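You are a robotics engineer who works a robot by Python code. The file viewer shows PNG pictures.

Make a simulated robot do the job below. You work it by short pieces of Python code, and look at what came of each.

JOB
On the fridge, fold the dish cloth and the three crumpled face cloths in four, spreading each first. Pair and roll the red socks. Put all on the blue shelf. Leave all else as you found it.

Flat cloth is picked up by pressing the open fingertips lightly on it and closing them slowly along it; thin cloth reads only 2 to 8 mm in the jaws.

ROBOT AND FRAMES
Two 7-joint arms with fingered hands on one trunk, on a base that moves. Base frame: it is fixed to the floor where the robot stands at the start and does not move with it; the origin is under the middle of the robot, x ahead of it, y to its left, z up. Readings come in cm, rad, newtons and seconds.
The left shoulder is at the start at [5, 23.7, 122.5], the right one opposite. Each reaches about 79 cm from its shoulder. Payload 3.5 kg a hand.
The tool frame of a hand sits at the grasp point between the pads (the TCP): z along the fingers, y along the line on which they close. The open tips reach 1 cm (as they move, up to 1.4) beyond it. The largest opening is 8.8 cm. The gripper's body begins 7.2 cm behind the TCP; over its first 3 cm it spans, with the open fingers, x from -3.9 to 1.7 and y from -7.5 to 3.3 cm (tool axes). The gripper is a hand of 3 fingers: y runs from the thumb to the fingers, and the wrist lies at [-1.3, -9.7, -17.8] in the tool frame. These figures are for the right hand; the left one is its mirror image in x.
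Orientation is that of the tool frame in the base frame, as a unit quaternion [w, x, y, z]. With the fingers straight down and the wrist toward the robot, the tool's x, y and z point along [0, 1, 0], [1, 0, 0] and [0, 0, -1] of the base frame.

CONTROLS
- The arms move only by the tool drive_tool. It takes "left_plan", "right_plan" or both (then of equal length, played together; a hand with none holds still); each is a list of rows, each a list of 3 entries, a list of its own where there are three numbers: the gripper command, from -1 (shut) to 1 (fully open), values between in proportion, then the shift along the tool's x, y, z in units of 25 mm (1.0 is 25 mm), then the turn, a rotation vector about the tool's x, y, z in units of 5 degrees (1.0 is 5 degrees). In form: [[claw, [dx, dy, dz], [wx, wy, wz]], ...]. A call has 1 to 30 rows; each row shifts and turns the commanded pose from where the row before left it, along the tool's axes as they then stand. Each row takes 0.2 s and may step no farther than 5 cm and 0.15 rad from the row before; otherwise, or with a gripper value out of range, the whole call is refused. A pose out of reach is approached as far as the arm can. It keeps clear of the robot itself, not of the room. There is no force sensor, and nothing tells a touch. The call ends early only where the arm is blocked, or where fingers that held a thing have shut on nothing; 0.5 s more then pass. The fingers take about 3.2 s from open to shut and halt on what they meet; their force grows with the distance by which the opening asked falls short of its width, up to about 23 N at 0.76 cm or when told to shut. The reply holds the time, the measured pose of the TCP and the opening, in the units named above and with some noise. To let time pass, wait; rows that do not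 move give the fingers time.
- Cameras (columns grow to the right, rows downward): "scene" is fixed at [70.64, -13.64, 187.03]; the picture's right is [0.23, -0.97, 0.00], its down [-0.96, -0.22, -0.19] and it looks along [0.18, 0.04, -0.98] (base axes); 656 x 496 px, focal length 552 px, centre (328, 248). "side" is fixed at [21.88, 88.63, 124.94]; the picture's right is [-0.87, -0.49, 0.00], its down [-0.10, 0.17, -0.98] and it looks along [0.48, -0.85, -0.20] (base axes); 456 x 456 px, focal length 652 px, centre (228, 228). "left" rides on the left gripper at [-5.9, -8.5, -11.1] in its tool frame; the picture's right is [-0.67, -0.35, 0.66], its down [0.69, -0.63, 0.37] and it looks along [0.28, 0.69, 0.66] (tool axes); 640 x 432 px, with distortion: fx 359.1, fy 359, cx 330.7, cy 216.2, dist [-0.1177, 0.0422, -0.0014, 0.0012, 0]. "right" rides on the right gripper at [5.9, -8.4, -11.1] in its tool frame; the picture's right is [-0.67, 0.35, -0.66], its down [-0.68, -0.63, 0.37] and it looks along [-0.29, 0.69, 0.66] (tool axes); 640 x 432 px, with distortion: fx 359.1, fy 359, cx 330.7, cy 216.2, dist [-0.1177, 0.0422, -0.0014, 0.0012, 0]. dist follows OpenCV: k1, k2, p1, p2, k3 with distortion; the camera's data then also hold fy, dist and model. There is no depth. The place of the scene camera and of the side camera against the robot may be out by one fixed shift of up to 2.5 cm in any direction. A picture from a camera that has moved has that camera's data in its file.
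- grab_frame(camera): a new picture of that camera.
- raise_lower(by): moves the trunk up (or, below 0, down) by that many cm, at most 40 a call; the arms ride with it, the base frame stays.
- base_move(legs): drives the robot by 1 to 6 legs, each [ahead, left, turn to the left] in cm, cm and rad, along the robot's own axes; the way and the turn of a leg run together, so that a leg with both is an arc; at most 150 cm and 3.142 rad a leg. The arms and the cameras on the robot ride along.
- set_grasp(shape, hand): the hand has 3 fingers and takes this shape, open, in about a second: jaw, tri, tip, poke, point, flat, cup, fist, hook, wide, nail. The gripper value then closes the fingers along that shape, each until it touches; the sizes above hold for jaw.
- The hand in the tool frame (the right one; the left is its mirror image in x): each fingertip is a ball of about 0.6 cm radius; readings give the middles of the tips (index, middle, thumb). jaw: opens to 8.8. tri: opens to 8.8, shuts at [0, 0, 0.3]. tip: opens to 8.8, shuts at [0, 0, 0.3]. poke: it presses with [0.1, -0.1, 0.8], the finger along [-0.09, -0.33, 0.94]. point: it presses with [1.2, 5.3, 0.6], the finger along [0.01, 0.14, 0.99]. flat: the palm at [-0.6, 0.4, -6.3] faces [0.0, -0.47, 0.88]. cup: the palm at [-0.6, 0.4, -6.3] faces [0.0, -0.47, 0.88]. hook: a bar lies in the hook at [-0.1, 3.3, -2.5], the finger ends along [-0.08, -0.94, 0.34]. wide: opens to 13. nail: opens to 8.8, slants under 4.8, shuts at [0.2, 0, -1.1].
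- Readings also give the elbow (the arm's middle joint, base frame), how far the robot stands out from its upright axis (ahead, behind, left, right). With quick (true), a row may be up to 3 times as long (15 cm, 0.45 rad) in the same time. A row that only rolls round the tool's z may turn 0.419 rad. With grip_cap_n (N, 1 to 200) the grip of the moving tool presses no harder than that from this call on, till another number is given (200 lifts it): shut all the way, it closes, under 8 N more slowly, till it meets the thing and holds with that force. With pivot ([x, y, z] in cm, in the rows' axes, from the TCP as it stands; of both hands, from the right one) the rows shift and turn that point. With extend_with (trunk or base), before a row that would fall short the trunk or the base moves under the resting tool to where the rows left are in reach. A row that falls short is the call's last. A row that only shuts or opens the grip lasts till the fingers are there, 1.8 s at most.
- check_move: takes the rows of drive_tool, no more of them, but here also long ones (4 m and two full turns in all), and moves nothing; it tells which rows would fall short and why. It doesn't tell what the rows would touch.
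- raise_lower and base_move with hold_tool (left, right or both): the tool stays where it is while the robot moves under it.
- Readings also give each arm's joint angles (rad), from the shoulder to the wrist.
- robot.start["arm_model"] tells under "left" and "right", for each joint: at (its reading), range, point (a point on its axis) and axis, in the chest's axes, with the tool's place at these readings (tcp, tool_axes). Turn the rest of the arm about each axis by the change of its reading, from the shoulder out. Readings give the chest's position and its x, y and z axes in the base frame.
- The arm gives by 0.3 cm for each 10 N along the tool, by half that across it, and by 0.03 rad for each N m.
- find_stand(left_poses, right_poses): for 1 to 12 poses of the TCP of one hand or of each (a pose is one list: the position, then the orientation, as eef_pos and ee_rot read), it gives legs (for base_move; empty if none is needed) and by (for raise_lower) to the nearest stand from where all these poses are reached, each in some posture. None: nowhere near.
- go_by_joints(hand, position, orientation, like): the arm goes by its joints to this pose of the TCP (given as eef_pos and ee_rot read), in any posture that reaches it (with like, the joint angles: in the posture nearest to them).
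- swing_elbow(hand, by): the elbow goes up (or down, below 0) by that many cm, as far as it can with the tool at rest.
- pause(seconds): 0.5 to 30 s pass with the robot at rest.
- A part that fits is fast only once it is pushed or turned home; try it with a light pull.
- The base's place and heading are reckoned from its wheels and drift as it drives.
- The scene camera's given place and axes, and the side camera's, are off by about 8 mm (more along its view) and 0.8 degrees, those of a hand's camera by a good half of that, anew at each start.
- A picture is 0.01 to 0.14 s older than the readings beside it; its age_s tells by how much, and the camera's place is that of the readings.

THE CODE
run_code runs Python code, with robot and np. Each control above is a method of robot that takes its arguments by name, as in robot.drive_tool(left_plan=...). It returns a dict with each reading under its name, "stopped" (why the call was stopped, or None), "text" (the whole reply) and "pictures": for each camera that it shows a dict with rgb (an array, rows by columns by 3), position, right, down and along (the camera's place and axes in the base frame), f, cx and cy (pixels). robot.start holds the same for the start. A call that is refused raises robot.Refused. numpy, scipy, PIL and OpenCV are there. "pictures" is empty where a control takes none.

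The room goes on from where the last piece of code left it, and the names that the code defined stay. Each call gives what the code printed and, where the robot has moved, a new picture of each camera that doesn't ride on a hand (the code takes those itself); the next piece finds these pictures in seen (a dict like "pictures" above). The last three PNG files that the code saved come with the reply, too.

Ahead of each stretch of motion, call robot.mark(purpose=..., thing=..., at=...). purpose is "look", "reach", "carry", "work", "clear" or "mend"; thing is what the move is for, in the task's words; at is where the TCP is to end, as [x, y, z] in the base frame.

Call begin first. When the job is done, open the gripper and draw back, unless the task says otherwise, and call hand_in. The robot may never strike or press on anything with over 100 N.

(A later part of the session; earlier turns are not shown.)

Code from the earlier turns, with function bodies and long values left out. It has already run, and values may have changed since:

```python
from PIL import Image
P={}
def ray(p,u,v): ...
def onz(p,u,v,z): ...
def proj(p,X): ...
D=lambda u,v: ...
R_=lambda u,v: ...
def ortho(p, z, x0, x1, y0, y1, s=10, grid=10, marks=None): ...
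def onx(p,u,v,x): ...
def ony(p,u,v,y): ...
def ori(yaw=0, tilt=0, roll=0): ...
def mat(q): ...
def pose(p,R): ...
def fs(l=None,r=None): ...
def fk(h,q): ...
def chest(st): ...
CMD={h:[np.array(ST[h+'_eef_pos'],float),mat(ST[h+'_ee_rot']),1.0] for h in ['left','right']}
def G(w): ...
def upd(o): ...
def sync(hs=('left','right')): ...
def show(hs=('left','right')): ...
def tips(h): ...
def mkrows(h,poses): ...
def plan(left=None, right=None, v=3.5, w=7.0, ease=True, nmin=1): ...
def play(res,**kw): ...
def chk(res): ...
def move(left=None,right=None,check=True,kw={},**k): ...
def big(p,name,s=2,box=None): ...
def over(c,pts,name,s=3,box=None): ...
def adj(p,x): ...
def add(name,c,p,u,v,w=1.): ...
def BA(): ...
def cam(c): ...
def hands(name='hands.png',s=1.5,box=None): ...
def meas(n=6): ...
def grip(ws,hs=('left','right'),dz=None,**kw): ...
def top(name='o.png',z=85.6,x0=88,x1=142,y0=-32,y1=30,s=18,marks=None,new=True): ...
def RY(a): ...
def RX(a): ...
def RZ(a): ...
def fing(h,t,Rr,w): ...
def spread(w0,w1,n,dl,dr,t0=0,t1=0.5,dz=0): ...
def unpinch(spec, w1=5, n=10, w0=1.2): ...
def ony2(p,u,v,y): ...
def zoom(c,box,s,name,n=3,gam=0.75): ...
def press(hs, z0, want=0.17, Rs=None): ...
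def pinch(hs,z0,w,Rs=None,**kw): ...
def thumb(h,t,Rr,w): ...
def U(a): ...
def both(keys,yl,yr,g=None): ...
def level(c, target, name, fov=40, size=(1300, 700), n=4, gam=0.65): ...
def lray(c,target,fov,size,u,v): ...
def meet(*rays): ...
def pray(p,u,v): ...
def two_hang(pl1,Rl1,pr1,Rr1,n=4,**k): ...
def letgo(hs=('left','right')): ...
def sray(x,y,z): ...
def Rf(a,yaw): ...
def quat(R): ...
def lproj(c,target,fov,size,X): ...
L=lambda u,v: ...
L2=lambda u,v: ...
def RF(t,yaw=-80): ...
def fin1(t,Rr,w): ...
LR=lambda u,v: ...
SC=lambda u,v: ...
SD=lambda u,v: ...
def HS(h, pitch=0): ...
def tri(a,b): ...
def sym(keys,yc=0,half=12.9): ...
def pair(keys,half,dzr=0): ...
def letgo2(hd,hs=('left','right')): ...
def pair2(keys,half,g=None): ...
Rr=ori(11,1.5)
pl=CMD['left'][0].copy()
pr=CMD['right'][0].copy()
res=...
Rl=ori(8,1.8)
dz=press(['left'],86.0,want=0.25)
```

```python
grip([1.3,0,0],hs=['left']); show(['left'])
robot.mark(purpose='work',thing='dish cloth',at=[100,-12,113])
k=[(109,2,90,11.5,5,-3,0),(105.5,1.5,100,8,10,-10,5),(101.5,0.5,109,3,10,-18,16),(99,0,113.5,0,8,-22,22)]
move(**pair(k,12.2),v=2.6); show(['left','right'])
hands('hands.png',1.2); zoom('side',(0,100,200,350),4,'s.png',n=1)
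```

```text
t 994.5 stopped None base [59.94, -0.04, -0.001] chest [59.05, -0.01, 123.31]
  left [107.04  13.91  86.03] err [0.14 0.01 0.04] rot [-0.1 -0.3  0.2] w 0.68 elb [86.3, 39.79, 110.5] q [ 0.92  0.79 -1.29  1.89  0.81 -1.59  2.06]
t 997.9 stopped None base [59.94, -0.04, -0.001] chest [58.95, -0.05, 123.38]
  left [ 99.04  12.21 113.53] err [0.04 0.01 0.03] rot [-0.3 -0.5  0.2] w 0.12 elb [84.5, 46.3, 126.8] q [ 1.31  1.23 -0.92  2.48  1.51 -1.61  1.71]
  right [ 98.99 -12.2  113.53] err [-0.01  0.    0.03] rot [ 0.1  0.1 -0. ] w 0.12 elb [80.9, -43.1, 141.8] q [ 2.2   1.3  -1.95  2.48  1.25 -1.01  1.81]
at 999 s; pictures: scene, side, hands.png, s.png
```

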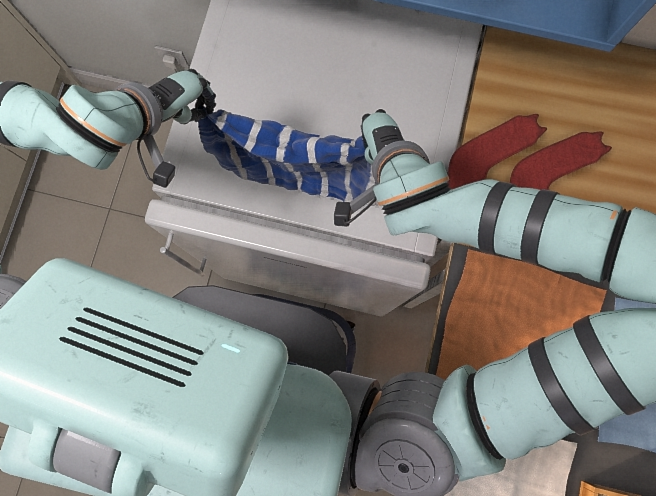

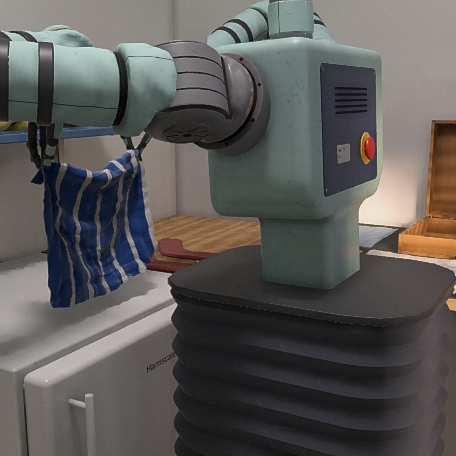

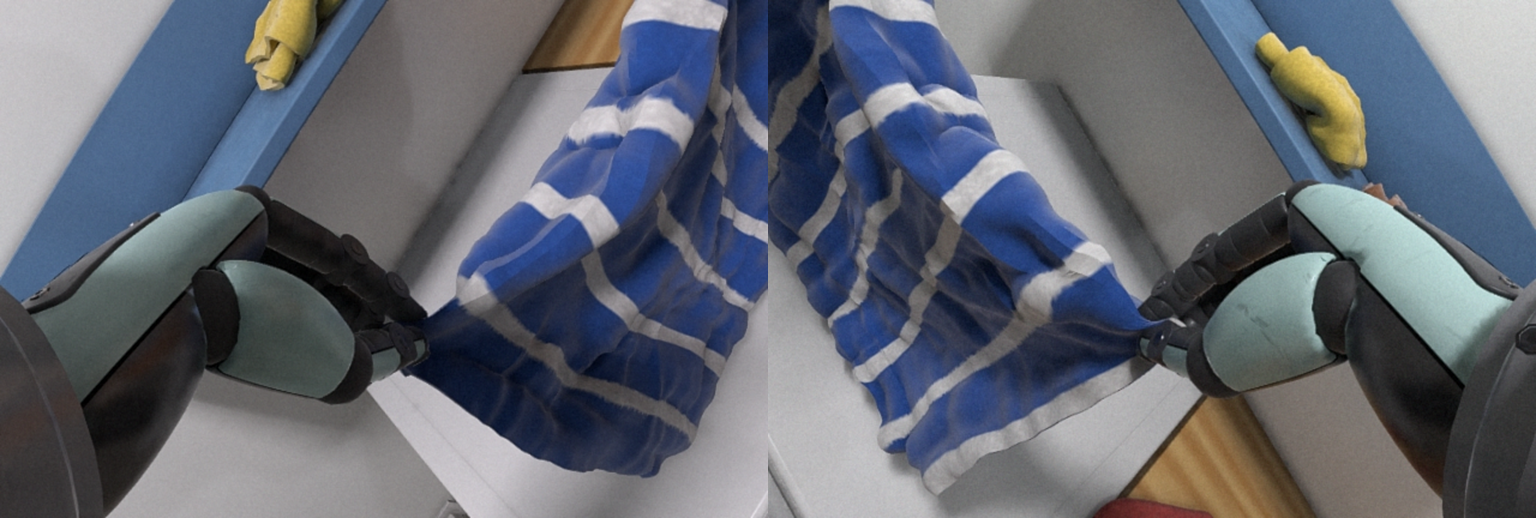

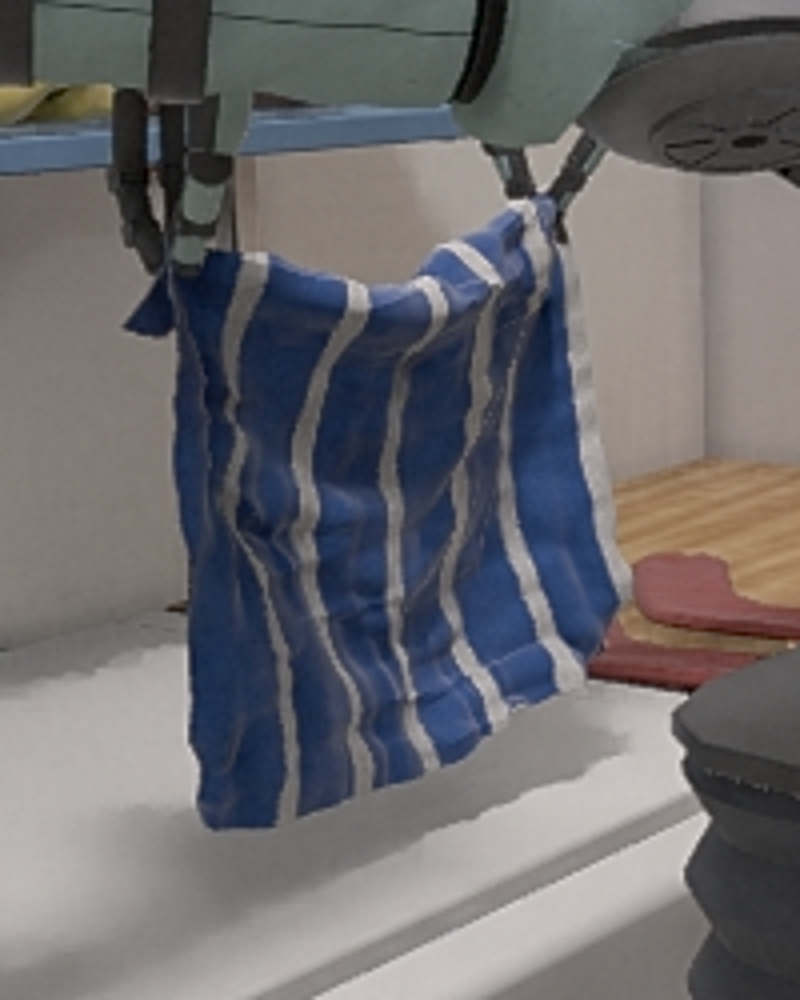

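```python
robot.mark(purpose='work',thing='dish cloth',at=[124,-13,87])
keys=[(97,112.3,26,5),(98.2,110,24,5),(102,106.5,19,6),(108,100.5,14,9),(115,94.5,8,13),(121.5,91,2,18),(125,90,0,22)]
move(**sym(keys,half=12.8),v=2.0); show(['left','right'])
hands('hands.png',1.2); zoom('side',(0,200,220,370),4,'s.png',n=1); top('o.png',z=85.6,x0=88,x1=138,y0=-28,y1=28,s=20)
```

```text
t 1003.3 stopped None base [59.94, -0.04, -0.001] chest [59.15, -0.04, 123.31]
  left [125.17  12.83  90.08] err [0.17 0.03 0.08] rot [-0.1 -0.3  0.1] w 0.12 elb [87.9, 33.1, 107.3] q [ 0.9   0.53 -0.95  1.3   0.32 -1.04  1.49]
  right [125.03 -12.78  90.02] err [0.03 0.02 0.02] rot [-0.   0.2  0.1] w 0.0 elb [94.2, -29.8, 122.2] q [ 1.52  0.57 -2.03  1.3   0.51 -0.9   2.35]
at 1003 s; pictures: scene, side, hands.png, s.png, o.png
```

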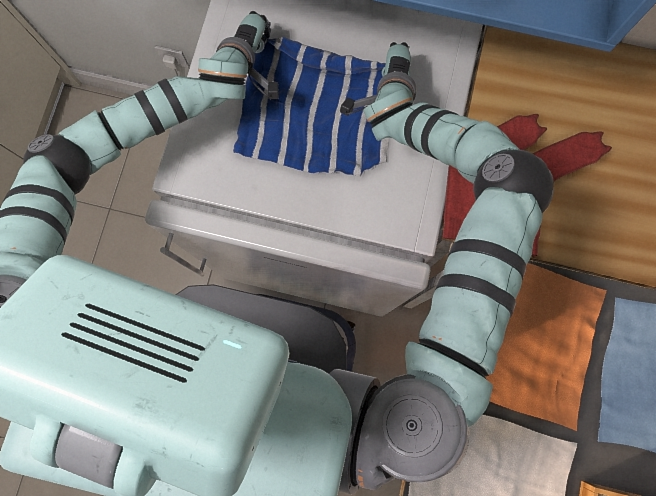

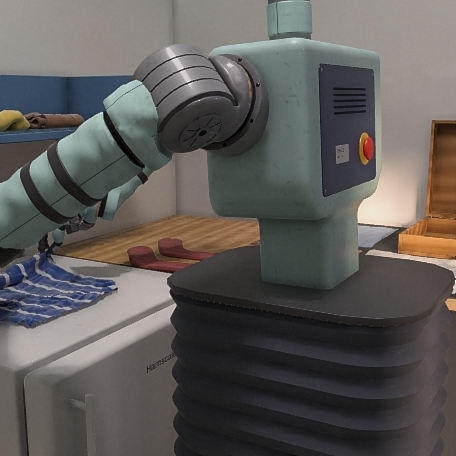

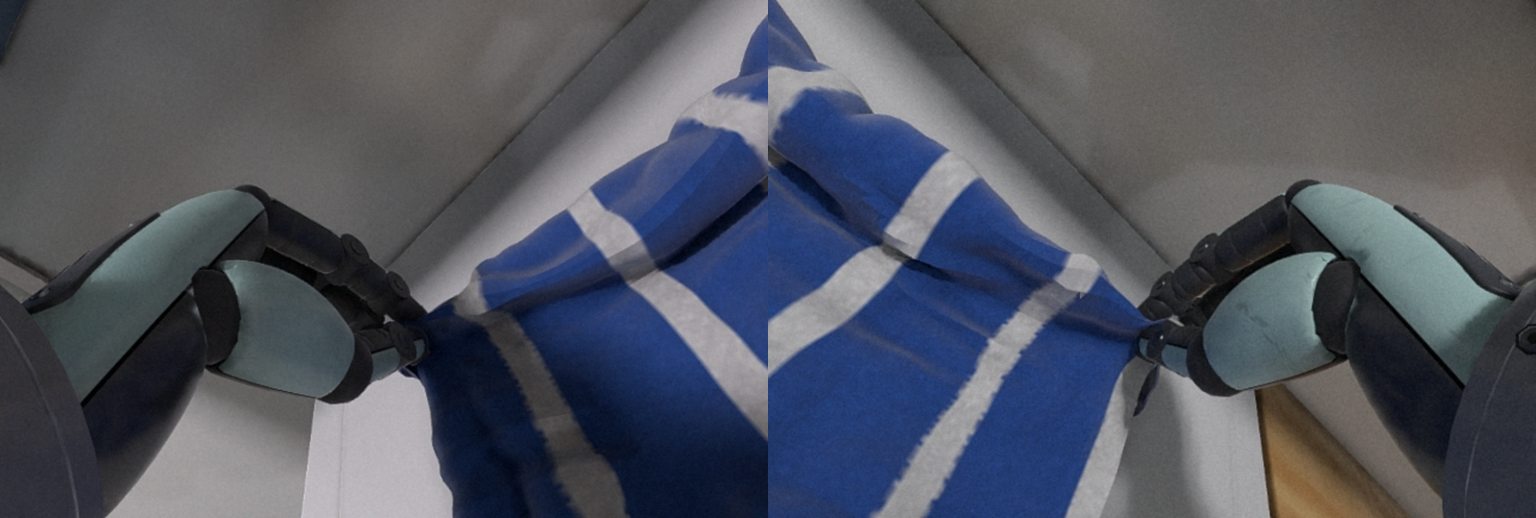

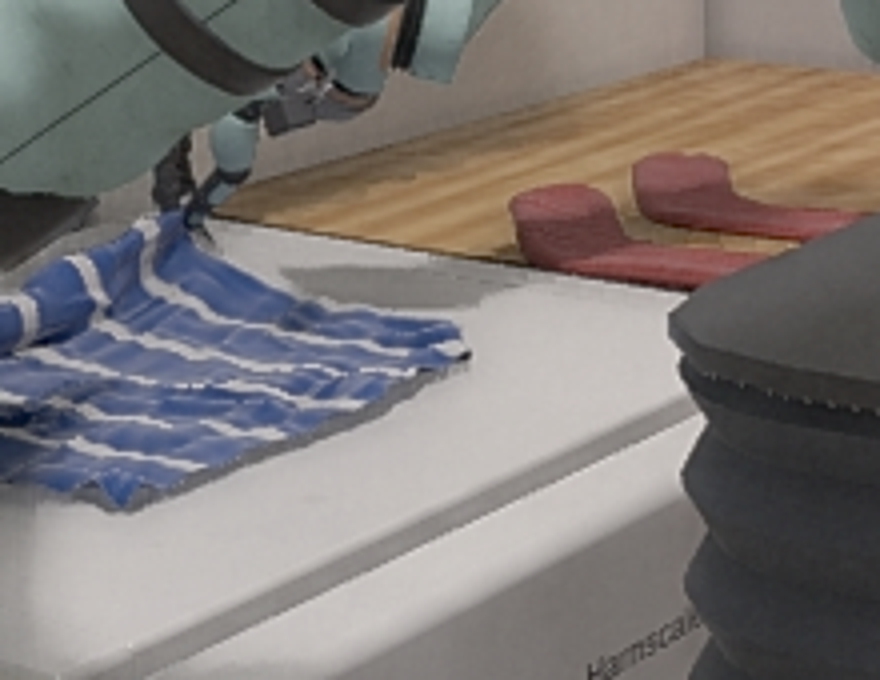

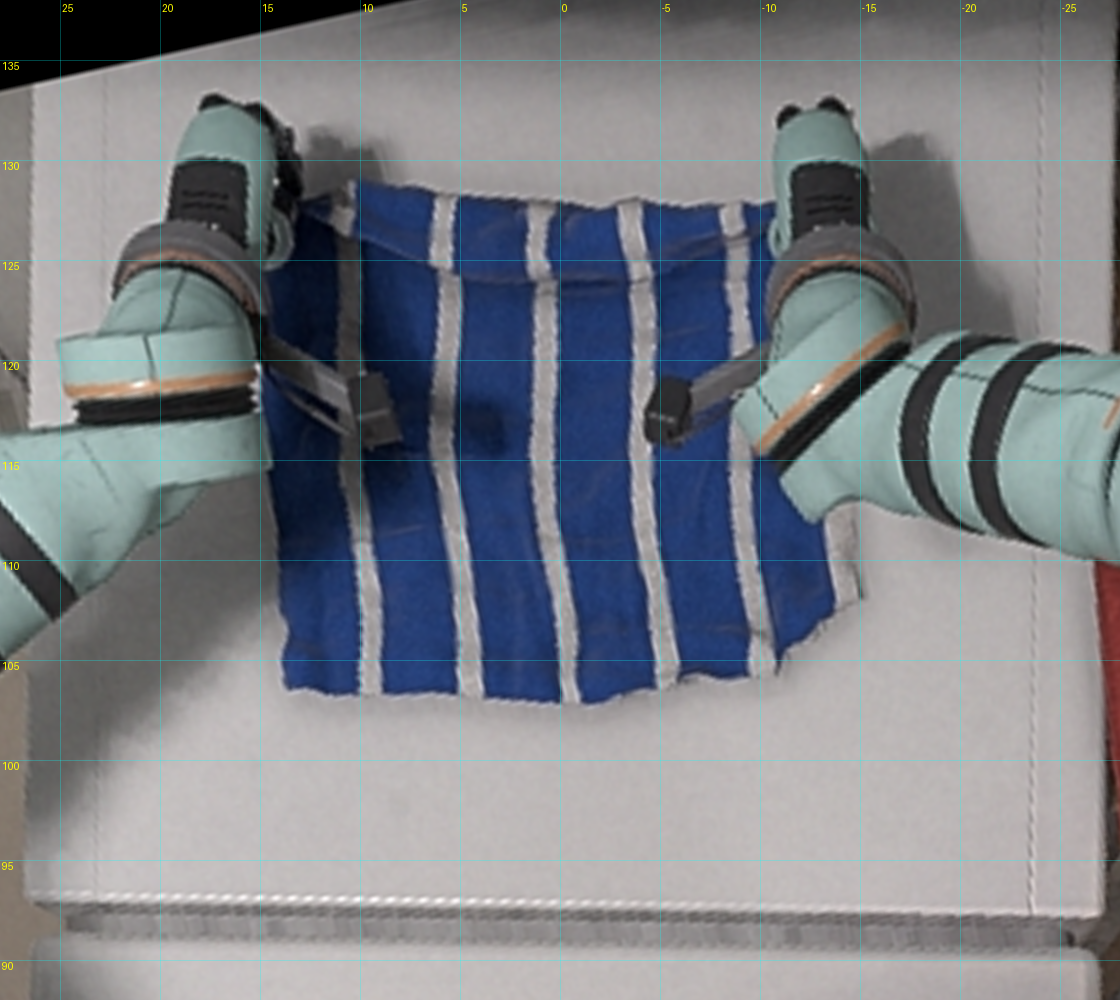

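```python
move(**sym([(126.5,89.3,0,22),(126,87.8,0,20),(125.3,86.7,0,16)],half=12.8),v=1.2)
robot.mark(purpose='clear',thing='dish cloth',at=[112,-14,92])
res={}
for h in ['left','right']:
    p,Rr_,g=CMD[h]; s=1 if h=='left' else -1
    res[h]=[thumb(h,p+[-0.7,0,-0.35+0.03*i],Rr_,0.6+0.55*i) for i in range(1,8)]
    q=res[h][-1][0]; res[h]+=[(q+[0.2,0.3*s,0.8],Rr_,G(4.4)),(q+[0.2,1.0*s,2.2],Rr_,G(4.4))]
if chk(res): play(res)
move(left=[((124,15,92),ori(0,10),G(4.4)),((118,16.5,93),ori(-4,3))],right=[((123,-15,92),ori(0,10),G(4.4)),((114,-17,93),ori(10,3))],v=3)
show(['left','right'])
hands('hands.png',1.2); top('o.png',z=85.6,x0=95,x1=140,y0=-25,y1=28,s=22)
a=ortho(P['left'],85.5,100,138,-18,22,20,grid=5); b=ortho(P['right'],85.5,100,138,-20,20,20,grid=5)
Image.fromarray(np.hstack([np.array(a),np.array(b)])).save('o2.png')
```

```text
t 1009.0 stopped None base [59.94, -0.04, -0.001] chest [59.08, -0.06, 123.37]
  left [118.16  16.53  93.04] err [0.16 0.03 0.04] rot [ 0.  -0.3  0.2] w 4.08 elb [87.3, 39.1, 111.4] q [ 0.94  0.77 -0.94  1.59  0.96 -1.32  1.33]
  right [113.96 -17.02  92.98] err [-0.04 -0.02 -0.02] rot [-0.   0.1 -0.1] w 4.16 elb [91.7, -35.8, 131.5] q [ 1.77  0.86 -2.21  1.77  0.75 -0.67  2.05]
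at 1009 s; pictures: scene, side, hands.png, o.png, o2.png
```

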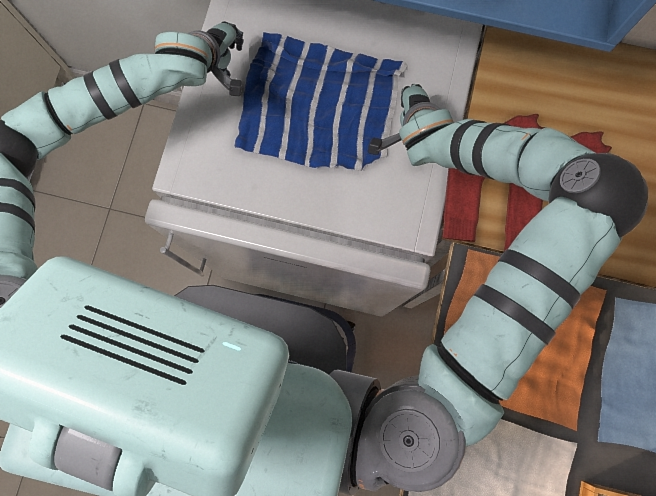

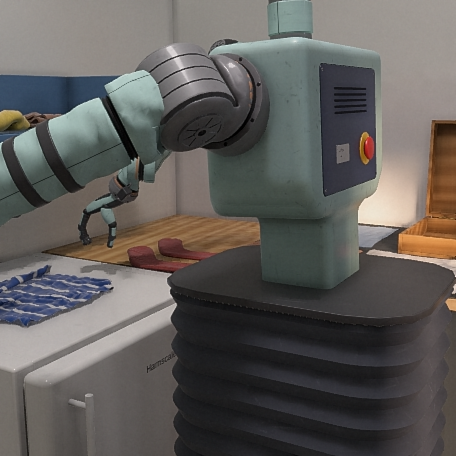

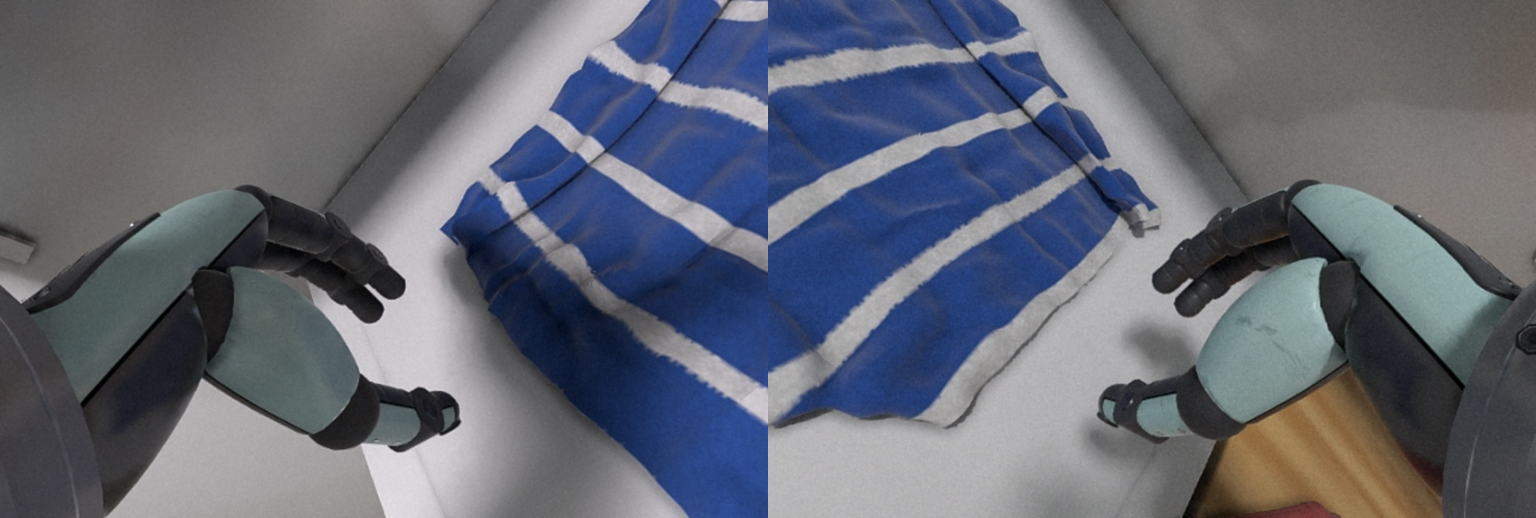

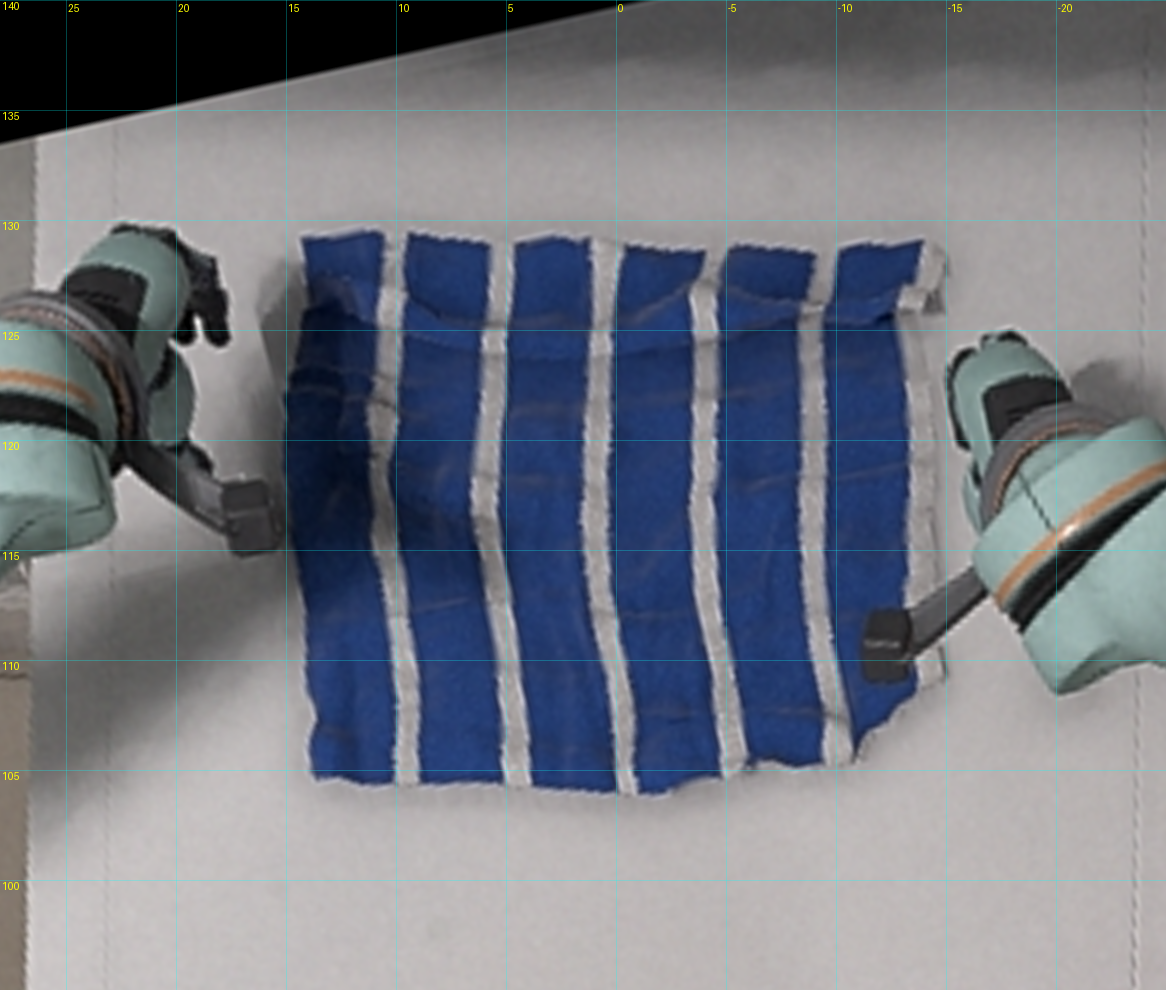

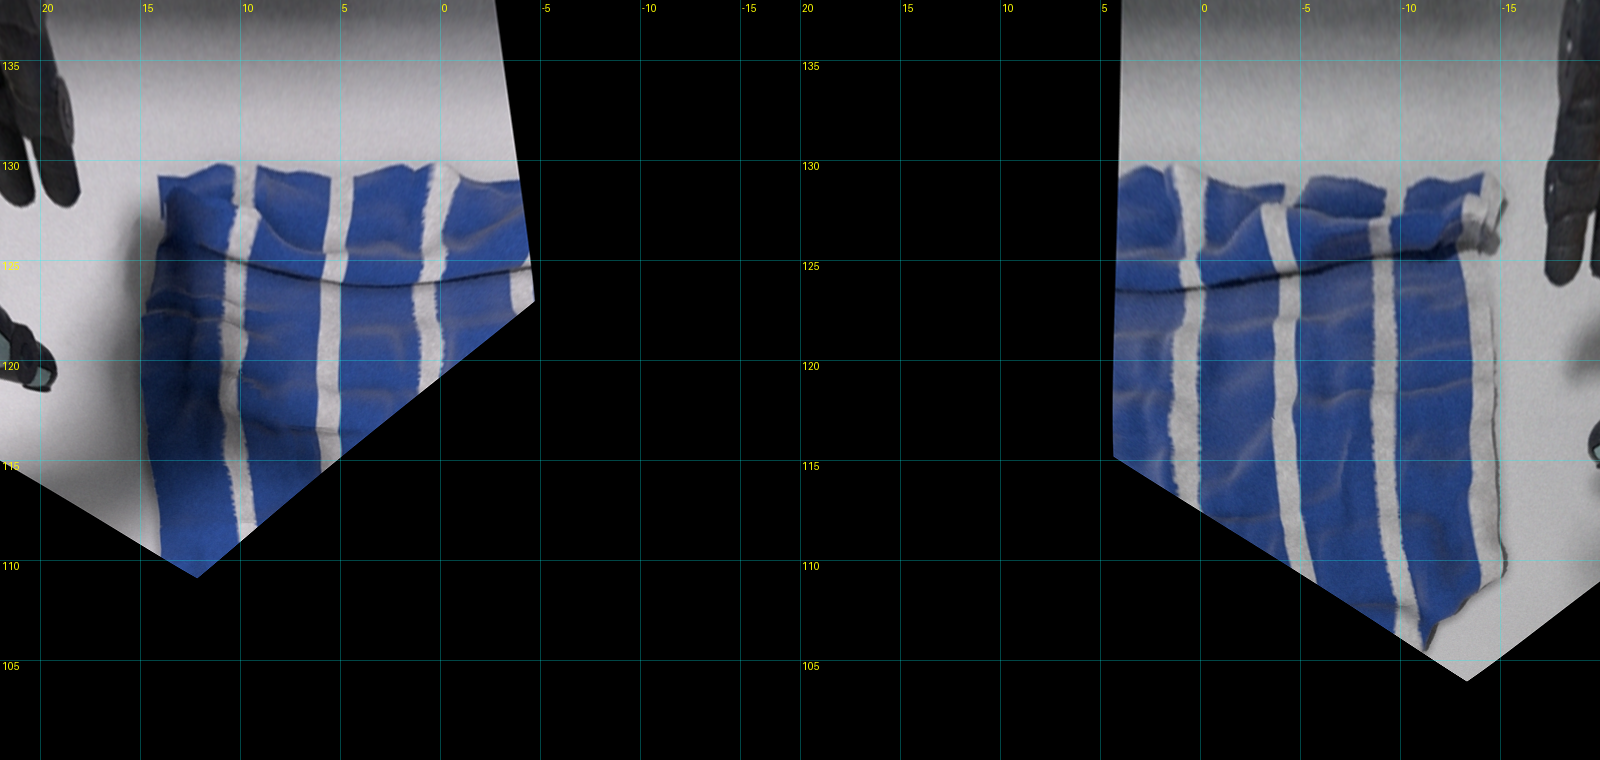

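```python
robot.mark(purpose='reach',thing='dish cloth',at=[119.7,-12.6,86.1])
Rl=ori(0,1.8); Rr=ori(0,1.8)
move(left=[((119.4,13.3,89.5),Rl,G(4.8)),((119.4,12.7,87.1),Rl)],right=[((119.2,-13.2,89.5),Rr,G(4.8)),((119.6,-12.6,87.1),Rr)],v=2)
dz=press(['left','right'],{'left':86.05,'right':85.9},want=0.22)
grip([4.4,4.0,3.6,3.2,2.8,2.4,2.0],dz=dz); show(['left','right'])
hands('hands.png',2.0,box=(120,100,520,432))
```

```text
press {'left': (86.23, np.float64(0.18)), 'right': (86.07, np.float64(0.17))}
  tips left [[122.4, 12.14, 85.93], [122.42, 13.69, 85.91], [116.53, 12.66, 85.89]]
  tips right [[122.56, -12.17, 85.76], [122.54, -13.5, 85.76], [116.57, -12.75, 85.67]]
STOPPED stopped in row 2 (right hand): the held thing left the tool; the commanded pose is now the measured one
t 1013.2 stopped stopped in row 2 (right hand): the held thing left the tool; the commanded pose is now the measured one base [59.94, -0.04, -0.001] chest [59.09, -0.04, 123.27]
  left [119.58  12.68  86.13] err [ 0.18 -0.02  0.19] rot [-0.2 -0.3 -0. ] w 2.96 elb [88.4, 33.6, 108.1] q [ 0.93  0.56 -1.    1.33  0.8  -1.24  1.37]
  right [119.64 -12.64  86.09] err [ 0.04 -0.04  0.12] rot [-0.1  0.3  0.2] w 3.88 elb [94.6, -28.4, 123.9] q [ 1.6   0.54 -2.14  1.31  1.01 -0.69  1.98]
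t 1013.2 stopped stopped in row 2 (right hand): the held thing left the tool; the commanded pose is now the measured one base [59.94, -0.04, -0.001] chest [59.09, -0.04, 123.27]
  left [119.58  12.68  86.13] err [0. 0. 0.] rot [0. 0. 0.] w 2.96 elb [88.4, 33.6, 108.1] q [ 0.93  0.56 -1.    1.33  0.8  -1.24  1.37]
  right [119.64 -12.64  86.09] err [0. 0. 0.] rot [0. 0. 0.] w 3.88 elb [94.6, -28.4, 123.9] q [ 1.6   0.54 -2.14  1.31  1.01 -0.69  1.98]
at 1013 s; pictures: scene, side, hands.png
```

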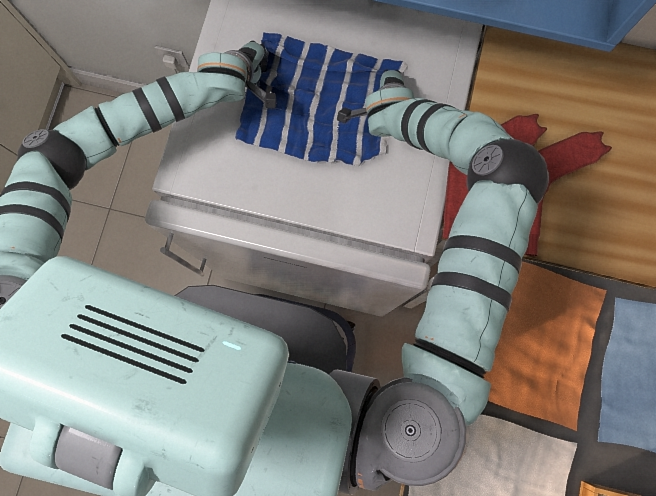

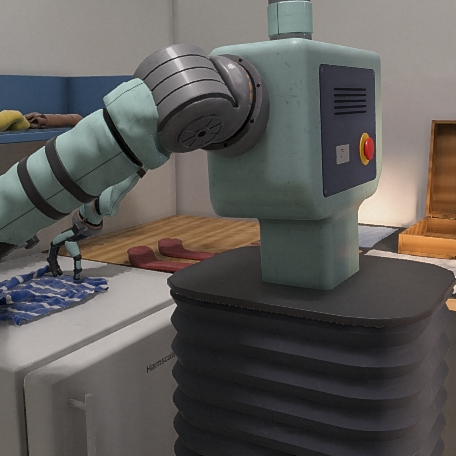

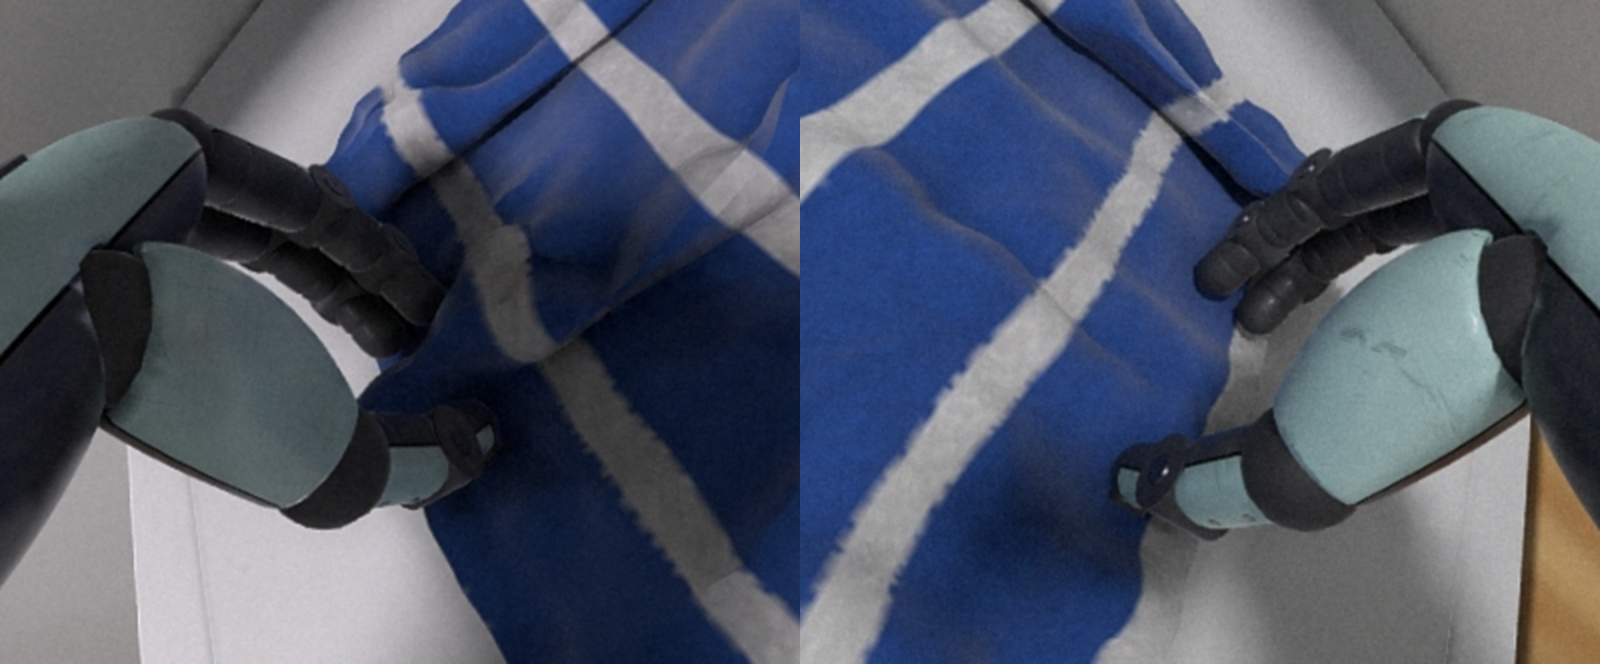

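```python
pl=CMD['left'][0]+[0,0,-0.18]; pr=CMD['right'][0]+[0,0,-0.2]
res={'left':[(pl,Rl,G(w)) for w in (3.0,3.0,2.8,2.6,2.3,2.0)],'right':[(pr,Rr,G(w)) for w in (3.9,3.6,3.2,2.8,2.4,2.0)]}
play(res); show(['left','right'])
hands('hands.png',2.0,box=(120,100,520,432)); top('o.png',z=85.6,x0=95,x1=140,y0=-25,y1=28,s=22)
```

```text
t 1016.6 stopped None base [59.94, -0.04, -0.001] chest [59.11, -0.05, 123.26]
  left [119.61  12.65  86.03] err [ 0.03 -0.03  0.08] rot [-0.2 -0.3 -0. ] w 1.52 elb [88.3, 33.5, 108.1] q [ 0.93  0.55 -1.    1.33  0.79 -1.23  1.37]
  right [119.63 -12.67  85.9 ] err [-0.01 -0.03  0.01] rot [-0.2  0.2  0.2] w 1.56 elb [94.6, -28.4, 123.8] q [ 1.59  0.54 -2.14  1.31  1.   -0.69  1.98]
at 1017 s; pictures: scene, side, hands.png, o.png
```

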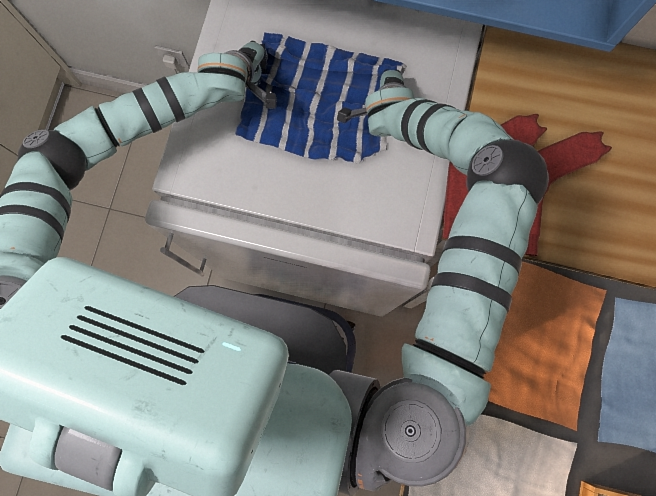

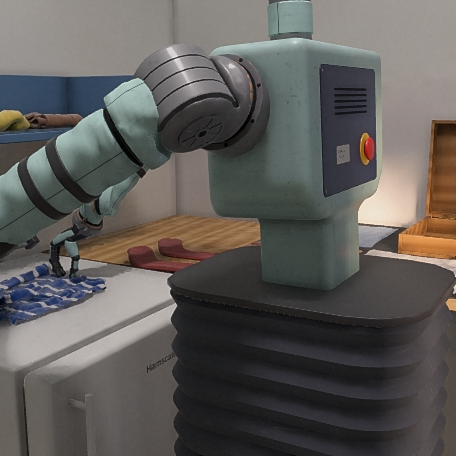

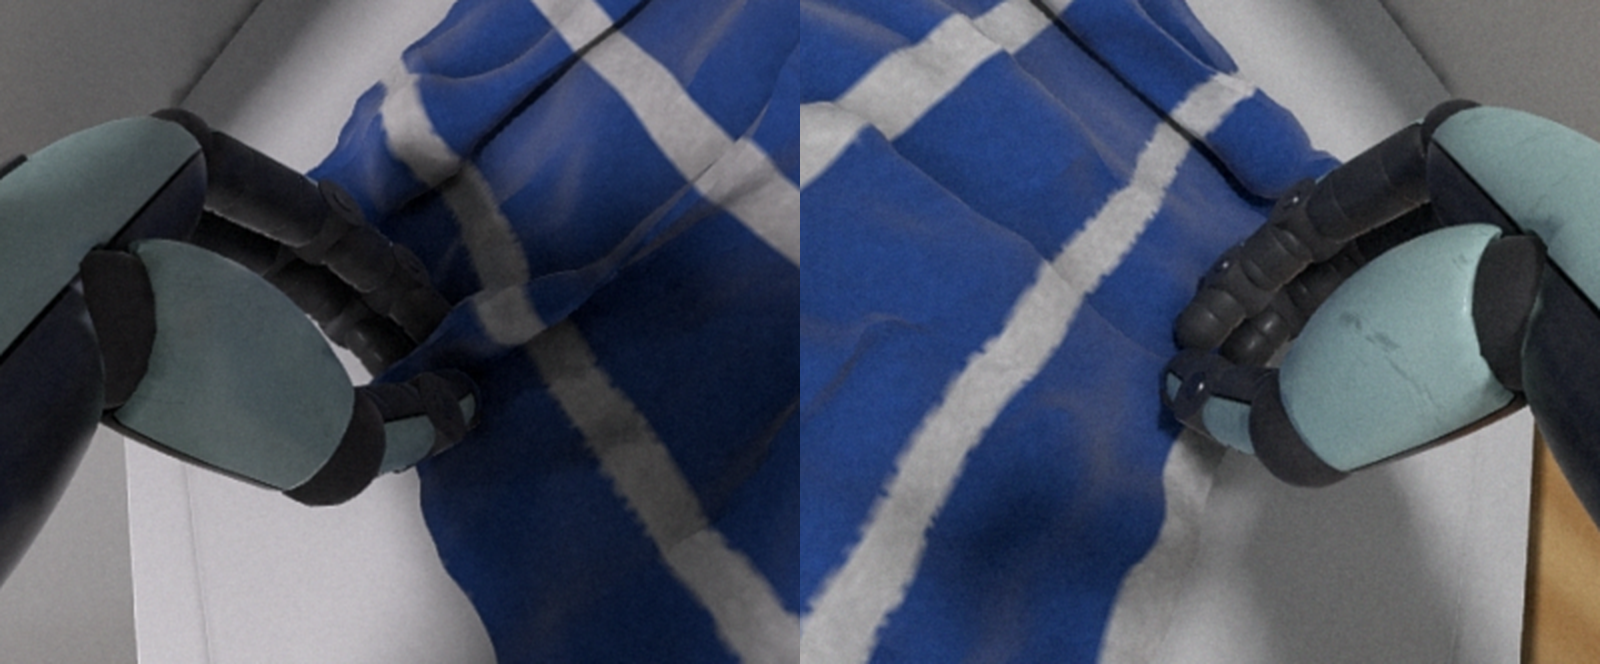

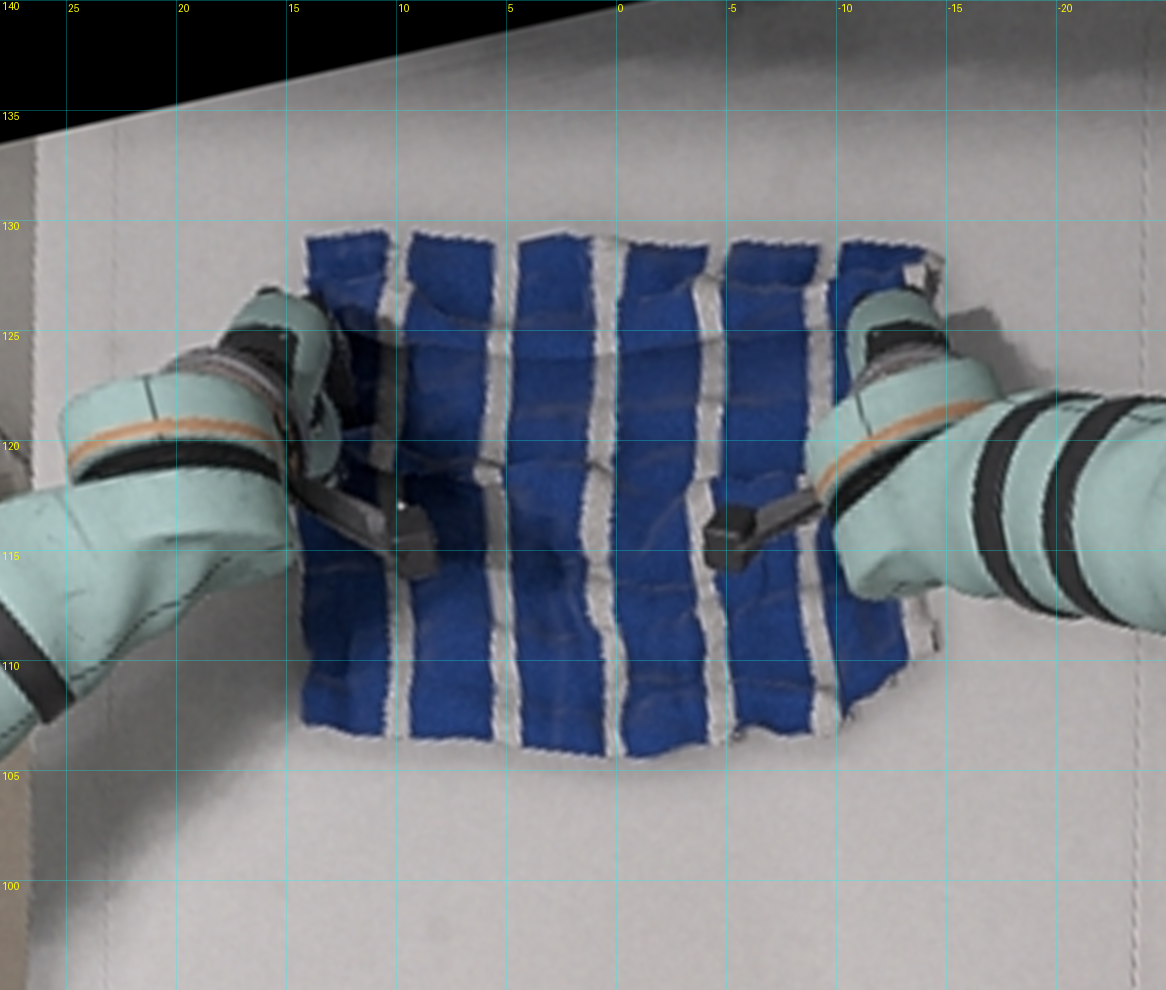

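```python
pl=CMD['left'][0].copy(); Rr=ori(0,0.3); pr=np.array([120.7,-12.2,87.4])
res={'left':[(pl,Rl,G(w)) for w in (1.6,1.2,0,0,0,0,0)],'right':[(CMD['right'][0]+[0,0,0.6],Rr,G(2.0)),(CMD['right'][0]+[0.3,0.1,1.3],Rr,G(2.8))]+[(pr,Rr,G(w)) for w in (3.6,4.4,4.8,4.8,4.8)]}
play(res); show(['left','right'])
dz=press(['right'],85.85,want=0.25)
grip([4.4,4.0,3.6,3.2,2.8,2.4,2.0],hs=['right'],dz=dz); show(['left','right'])
hands('hands.png',2.0,box=(120,100,520,432))
```

```text
t 1019.6 stopped None base [59.94, -0.04, -0.001] chest [59.09, -0.07, 123.27]
  left [119.61  12.61  86.07] err [ 0.03 -0.07  0.12] rot [-0.2 -0.4 -0. ] w 0.32 elb [88.3, 33.5, 108.1] q [ 0.93  0.55 -1.    1.33  0.79 -1.23  1.37]
  right [120.72 -12.15  87.42] err [0.02 0.05 0.02] rot [ 0.2 -0.2  0.2] w 4.68 elb [94.7, -27.6, 124.7] q [ 1.63  0.52 -2.15  1.26  1.14 -0.65  1.85]
  press {'right': (86.0, np.float64(0.15))}
  press {'right': (85.97, np.float64(0.32))}
  tips right [[123.61, -11.66, 85.7], [123.67, -13.13, 85.69], [117.61, -12.18, 85.67]]
t 1024.7 stopped None base [59.94, -0.04, -0.001] chest [58.97, -0.03, 123.27]
  left [119.56  12.66  86.07] err [-0.02 -0.02  0.12] rot [-0.2 -0.4 -0. ] w 0.28 elb [88.4, 33.5, 108.1] q [ 0.93  0.55 -1.    1.32  0.79 -1.23  1.37]
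  right [120.76 -12.22  86.  ] err [ 0.06 -0.02  0.35] rot [ 0.2 -0.3  0.2] w 1.88 elb [94.7, -27.4, 123.3] q [ 1.59  0.5  -2.14  1.22  1.11 -0.64  1.85]
at 1025 s; pictures: scene, side, hands.png
```

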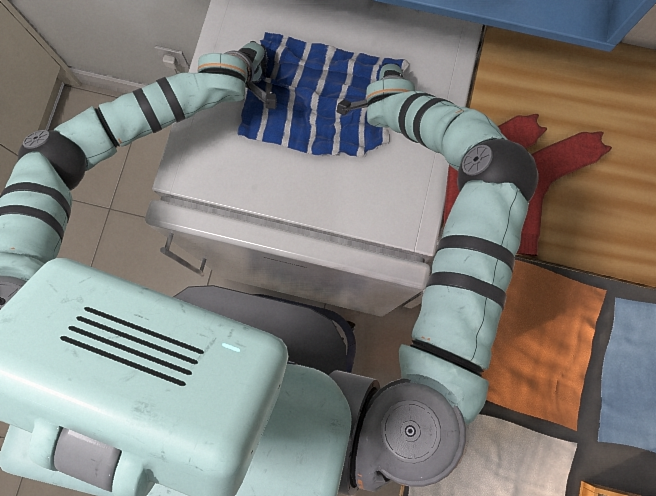

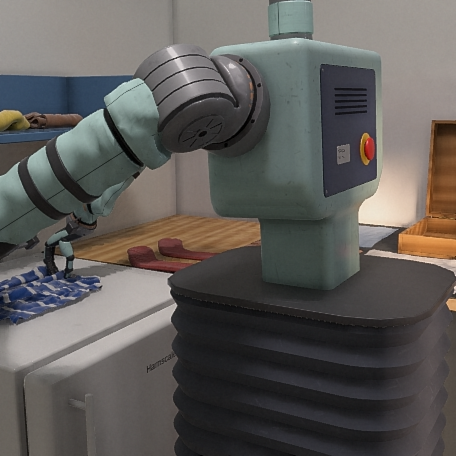

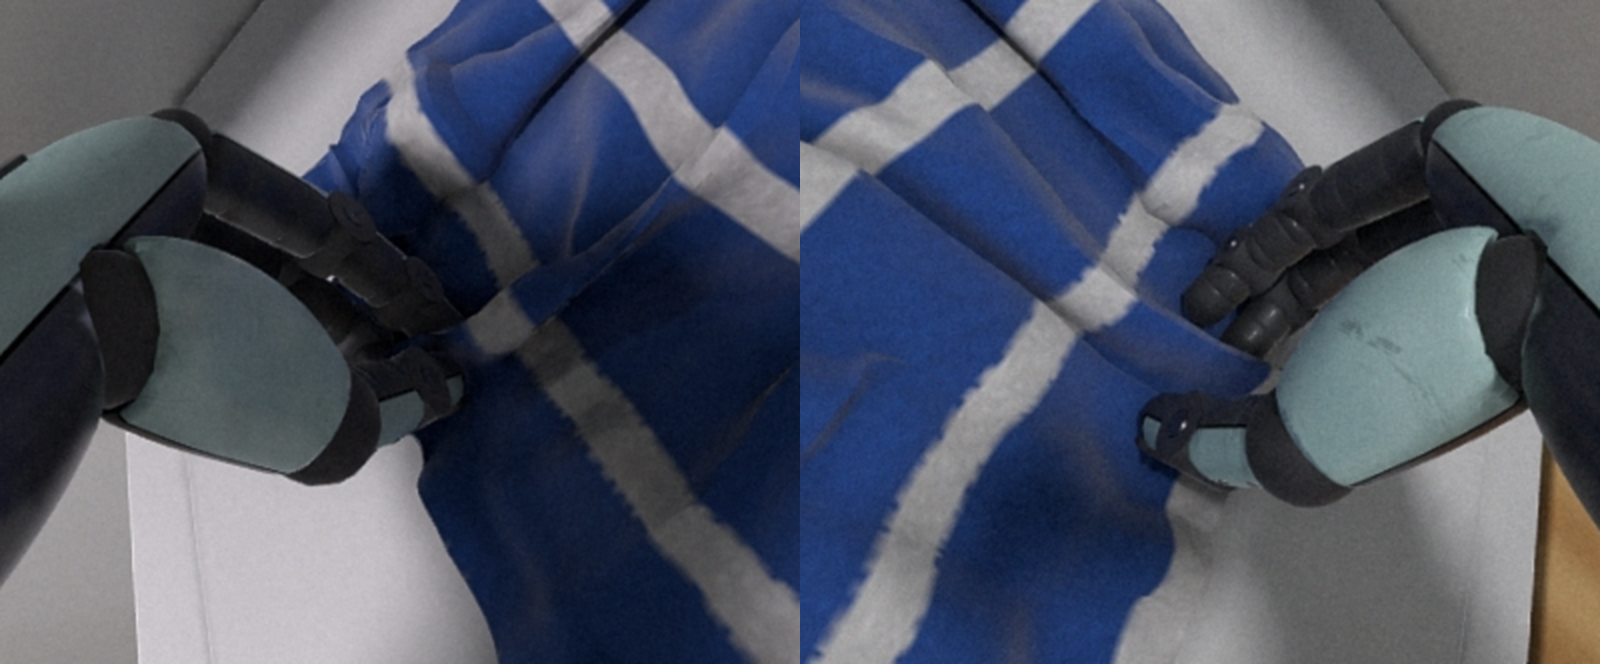

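```python
robot.mark(purpose='work',thing='dish cloth',at=[116,-11,102])
grip([1.6,1.2,0,0],hs=['right'],dz={'right':0.12}); show(['left','right'])
k1=[(120,0.2,90,2.5,8,0,0),(118.3,0.5,96,3,20,0,0),(115.5,1.5,102,5,32,0,0)]
move(**pair(k1,12.5),v=2.2); show(['left','right'])
hands('hands.png',1.2); zoom('side',(0,170,160,330),6,'s.png',n=1); top('o.png',z=92,x0=95,x1=135,y0=-25,y1=28,s=22)
```

```text
t 1026.4 stopped None base [59.94, -0.04, -0.001] chest [59.05, -0.03, 123.27]
  left [119.59  12.64  86.07] err [ 0.01 -0.04  0.12] rot [-0.2 -0.4 -0. ] w 0.28 elb [88.4, 33.5, 108.1] q [ 0.93  0.55 -1.    1.32  0.79 -1.23  1.37]
  right [120.7  -12.2   85.89] err [0.   0.   0.12] rot [ 0.2 -0.2  0.2] w 0.84 elb [94.7, -27.5, 123.3] q [ 1.59  0.5  -2.14  1.22  1.11 -0.64  1.86]
t 1029.1 stopped None base [59.94, -0.04, -0.001] chest [59.09, -0.04, 123.28]
  left [114.41  13.98 102.03] err [-0.    0.03  0.03] rot [-0.2 -0.1  0.2] w 0.02 elb [84.5, 39.4, 107.5] q [ 0.78  0.73 -0.87  2.04  0.41 -1.7   1.79]
  right [116.55 -10.97 102.02] err [-0.04 -0.02  0.02] rot [ 0.3 -0.  -0. ] w 0.06 elb [92.1, -35.8, 129.5] q [ 1.69  0.85 -1.96  1.96  0.5  -1.36  2.52]
at 1030 s; pictures: scene, side, hands.png, s.png, o.png
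```

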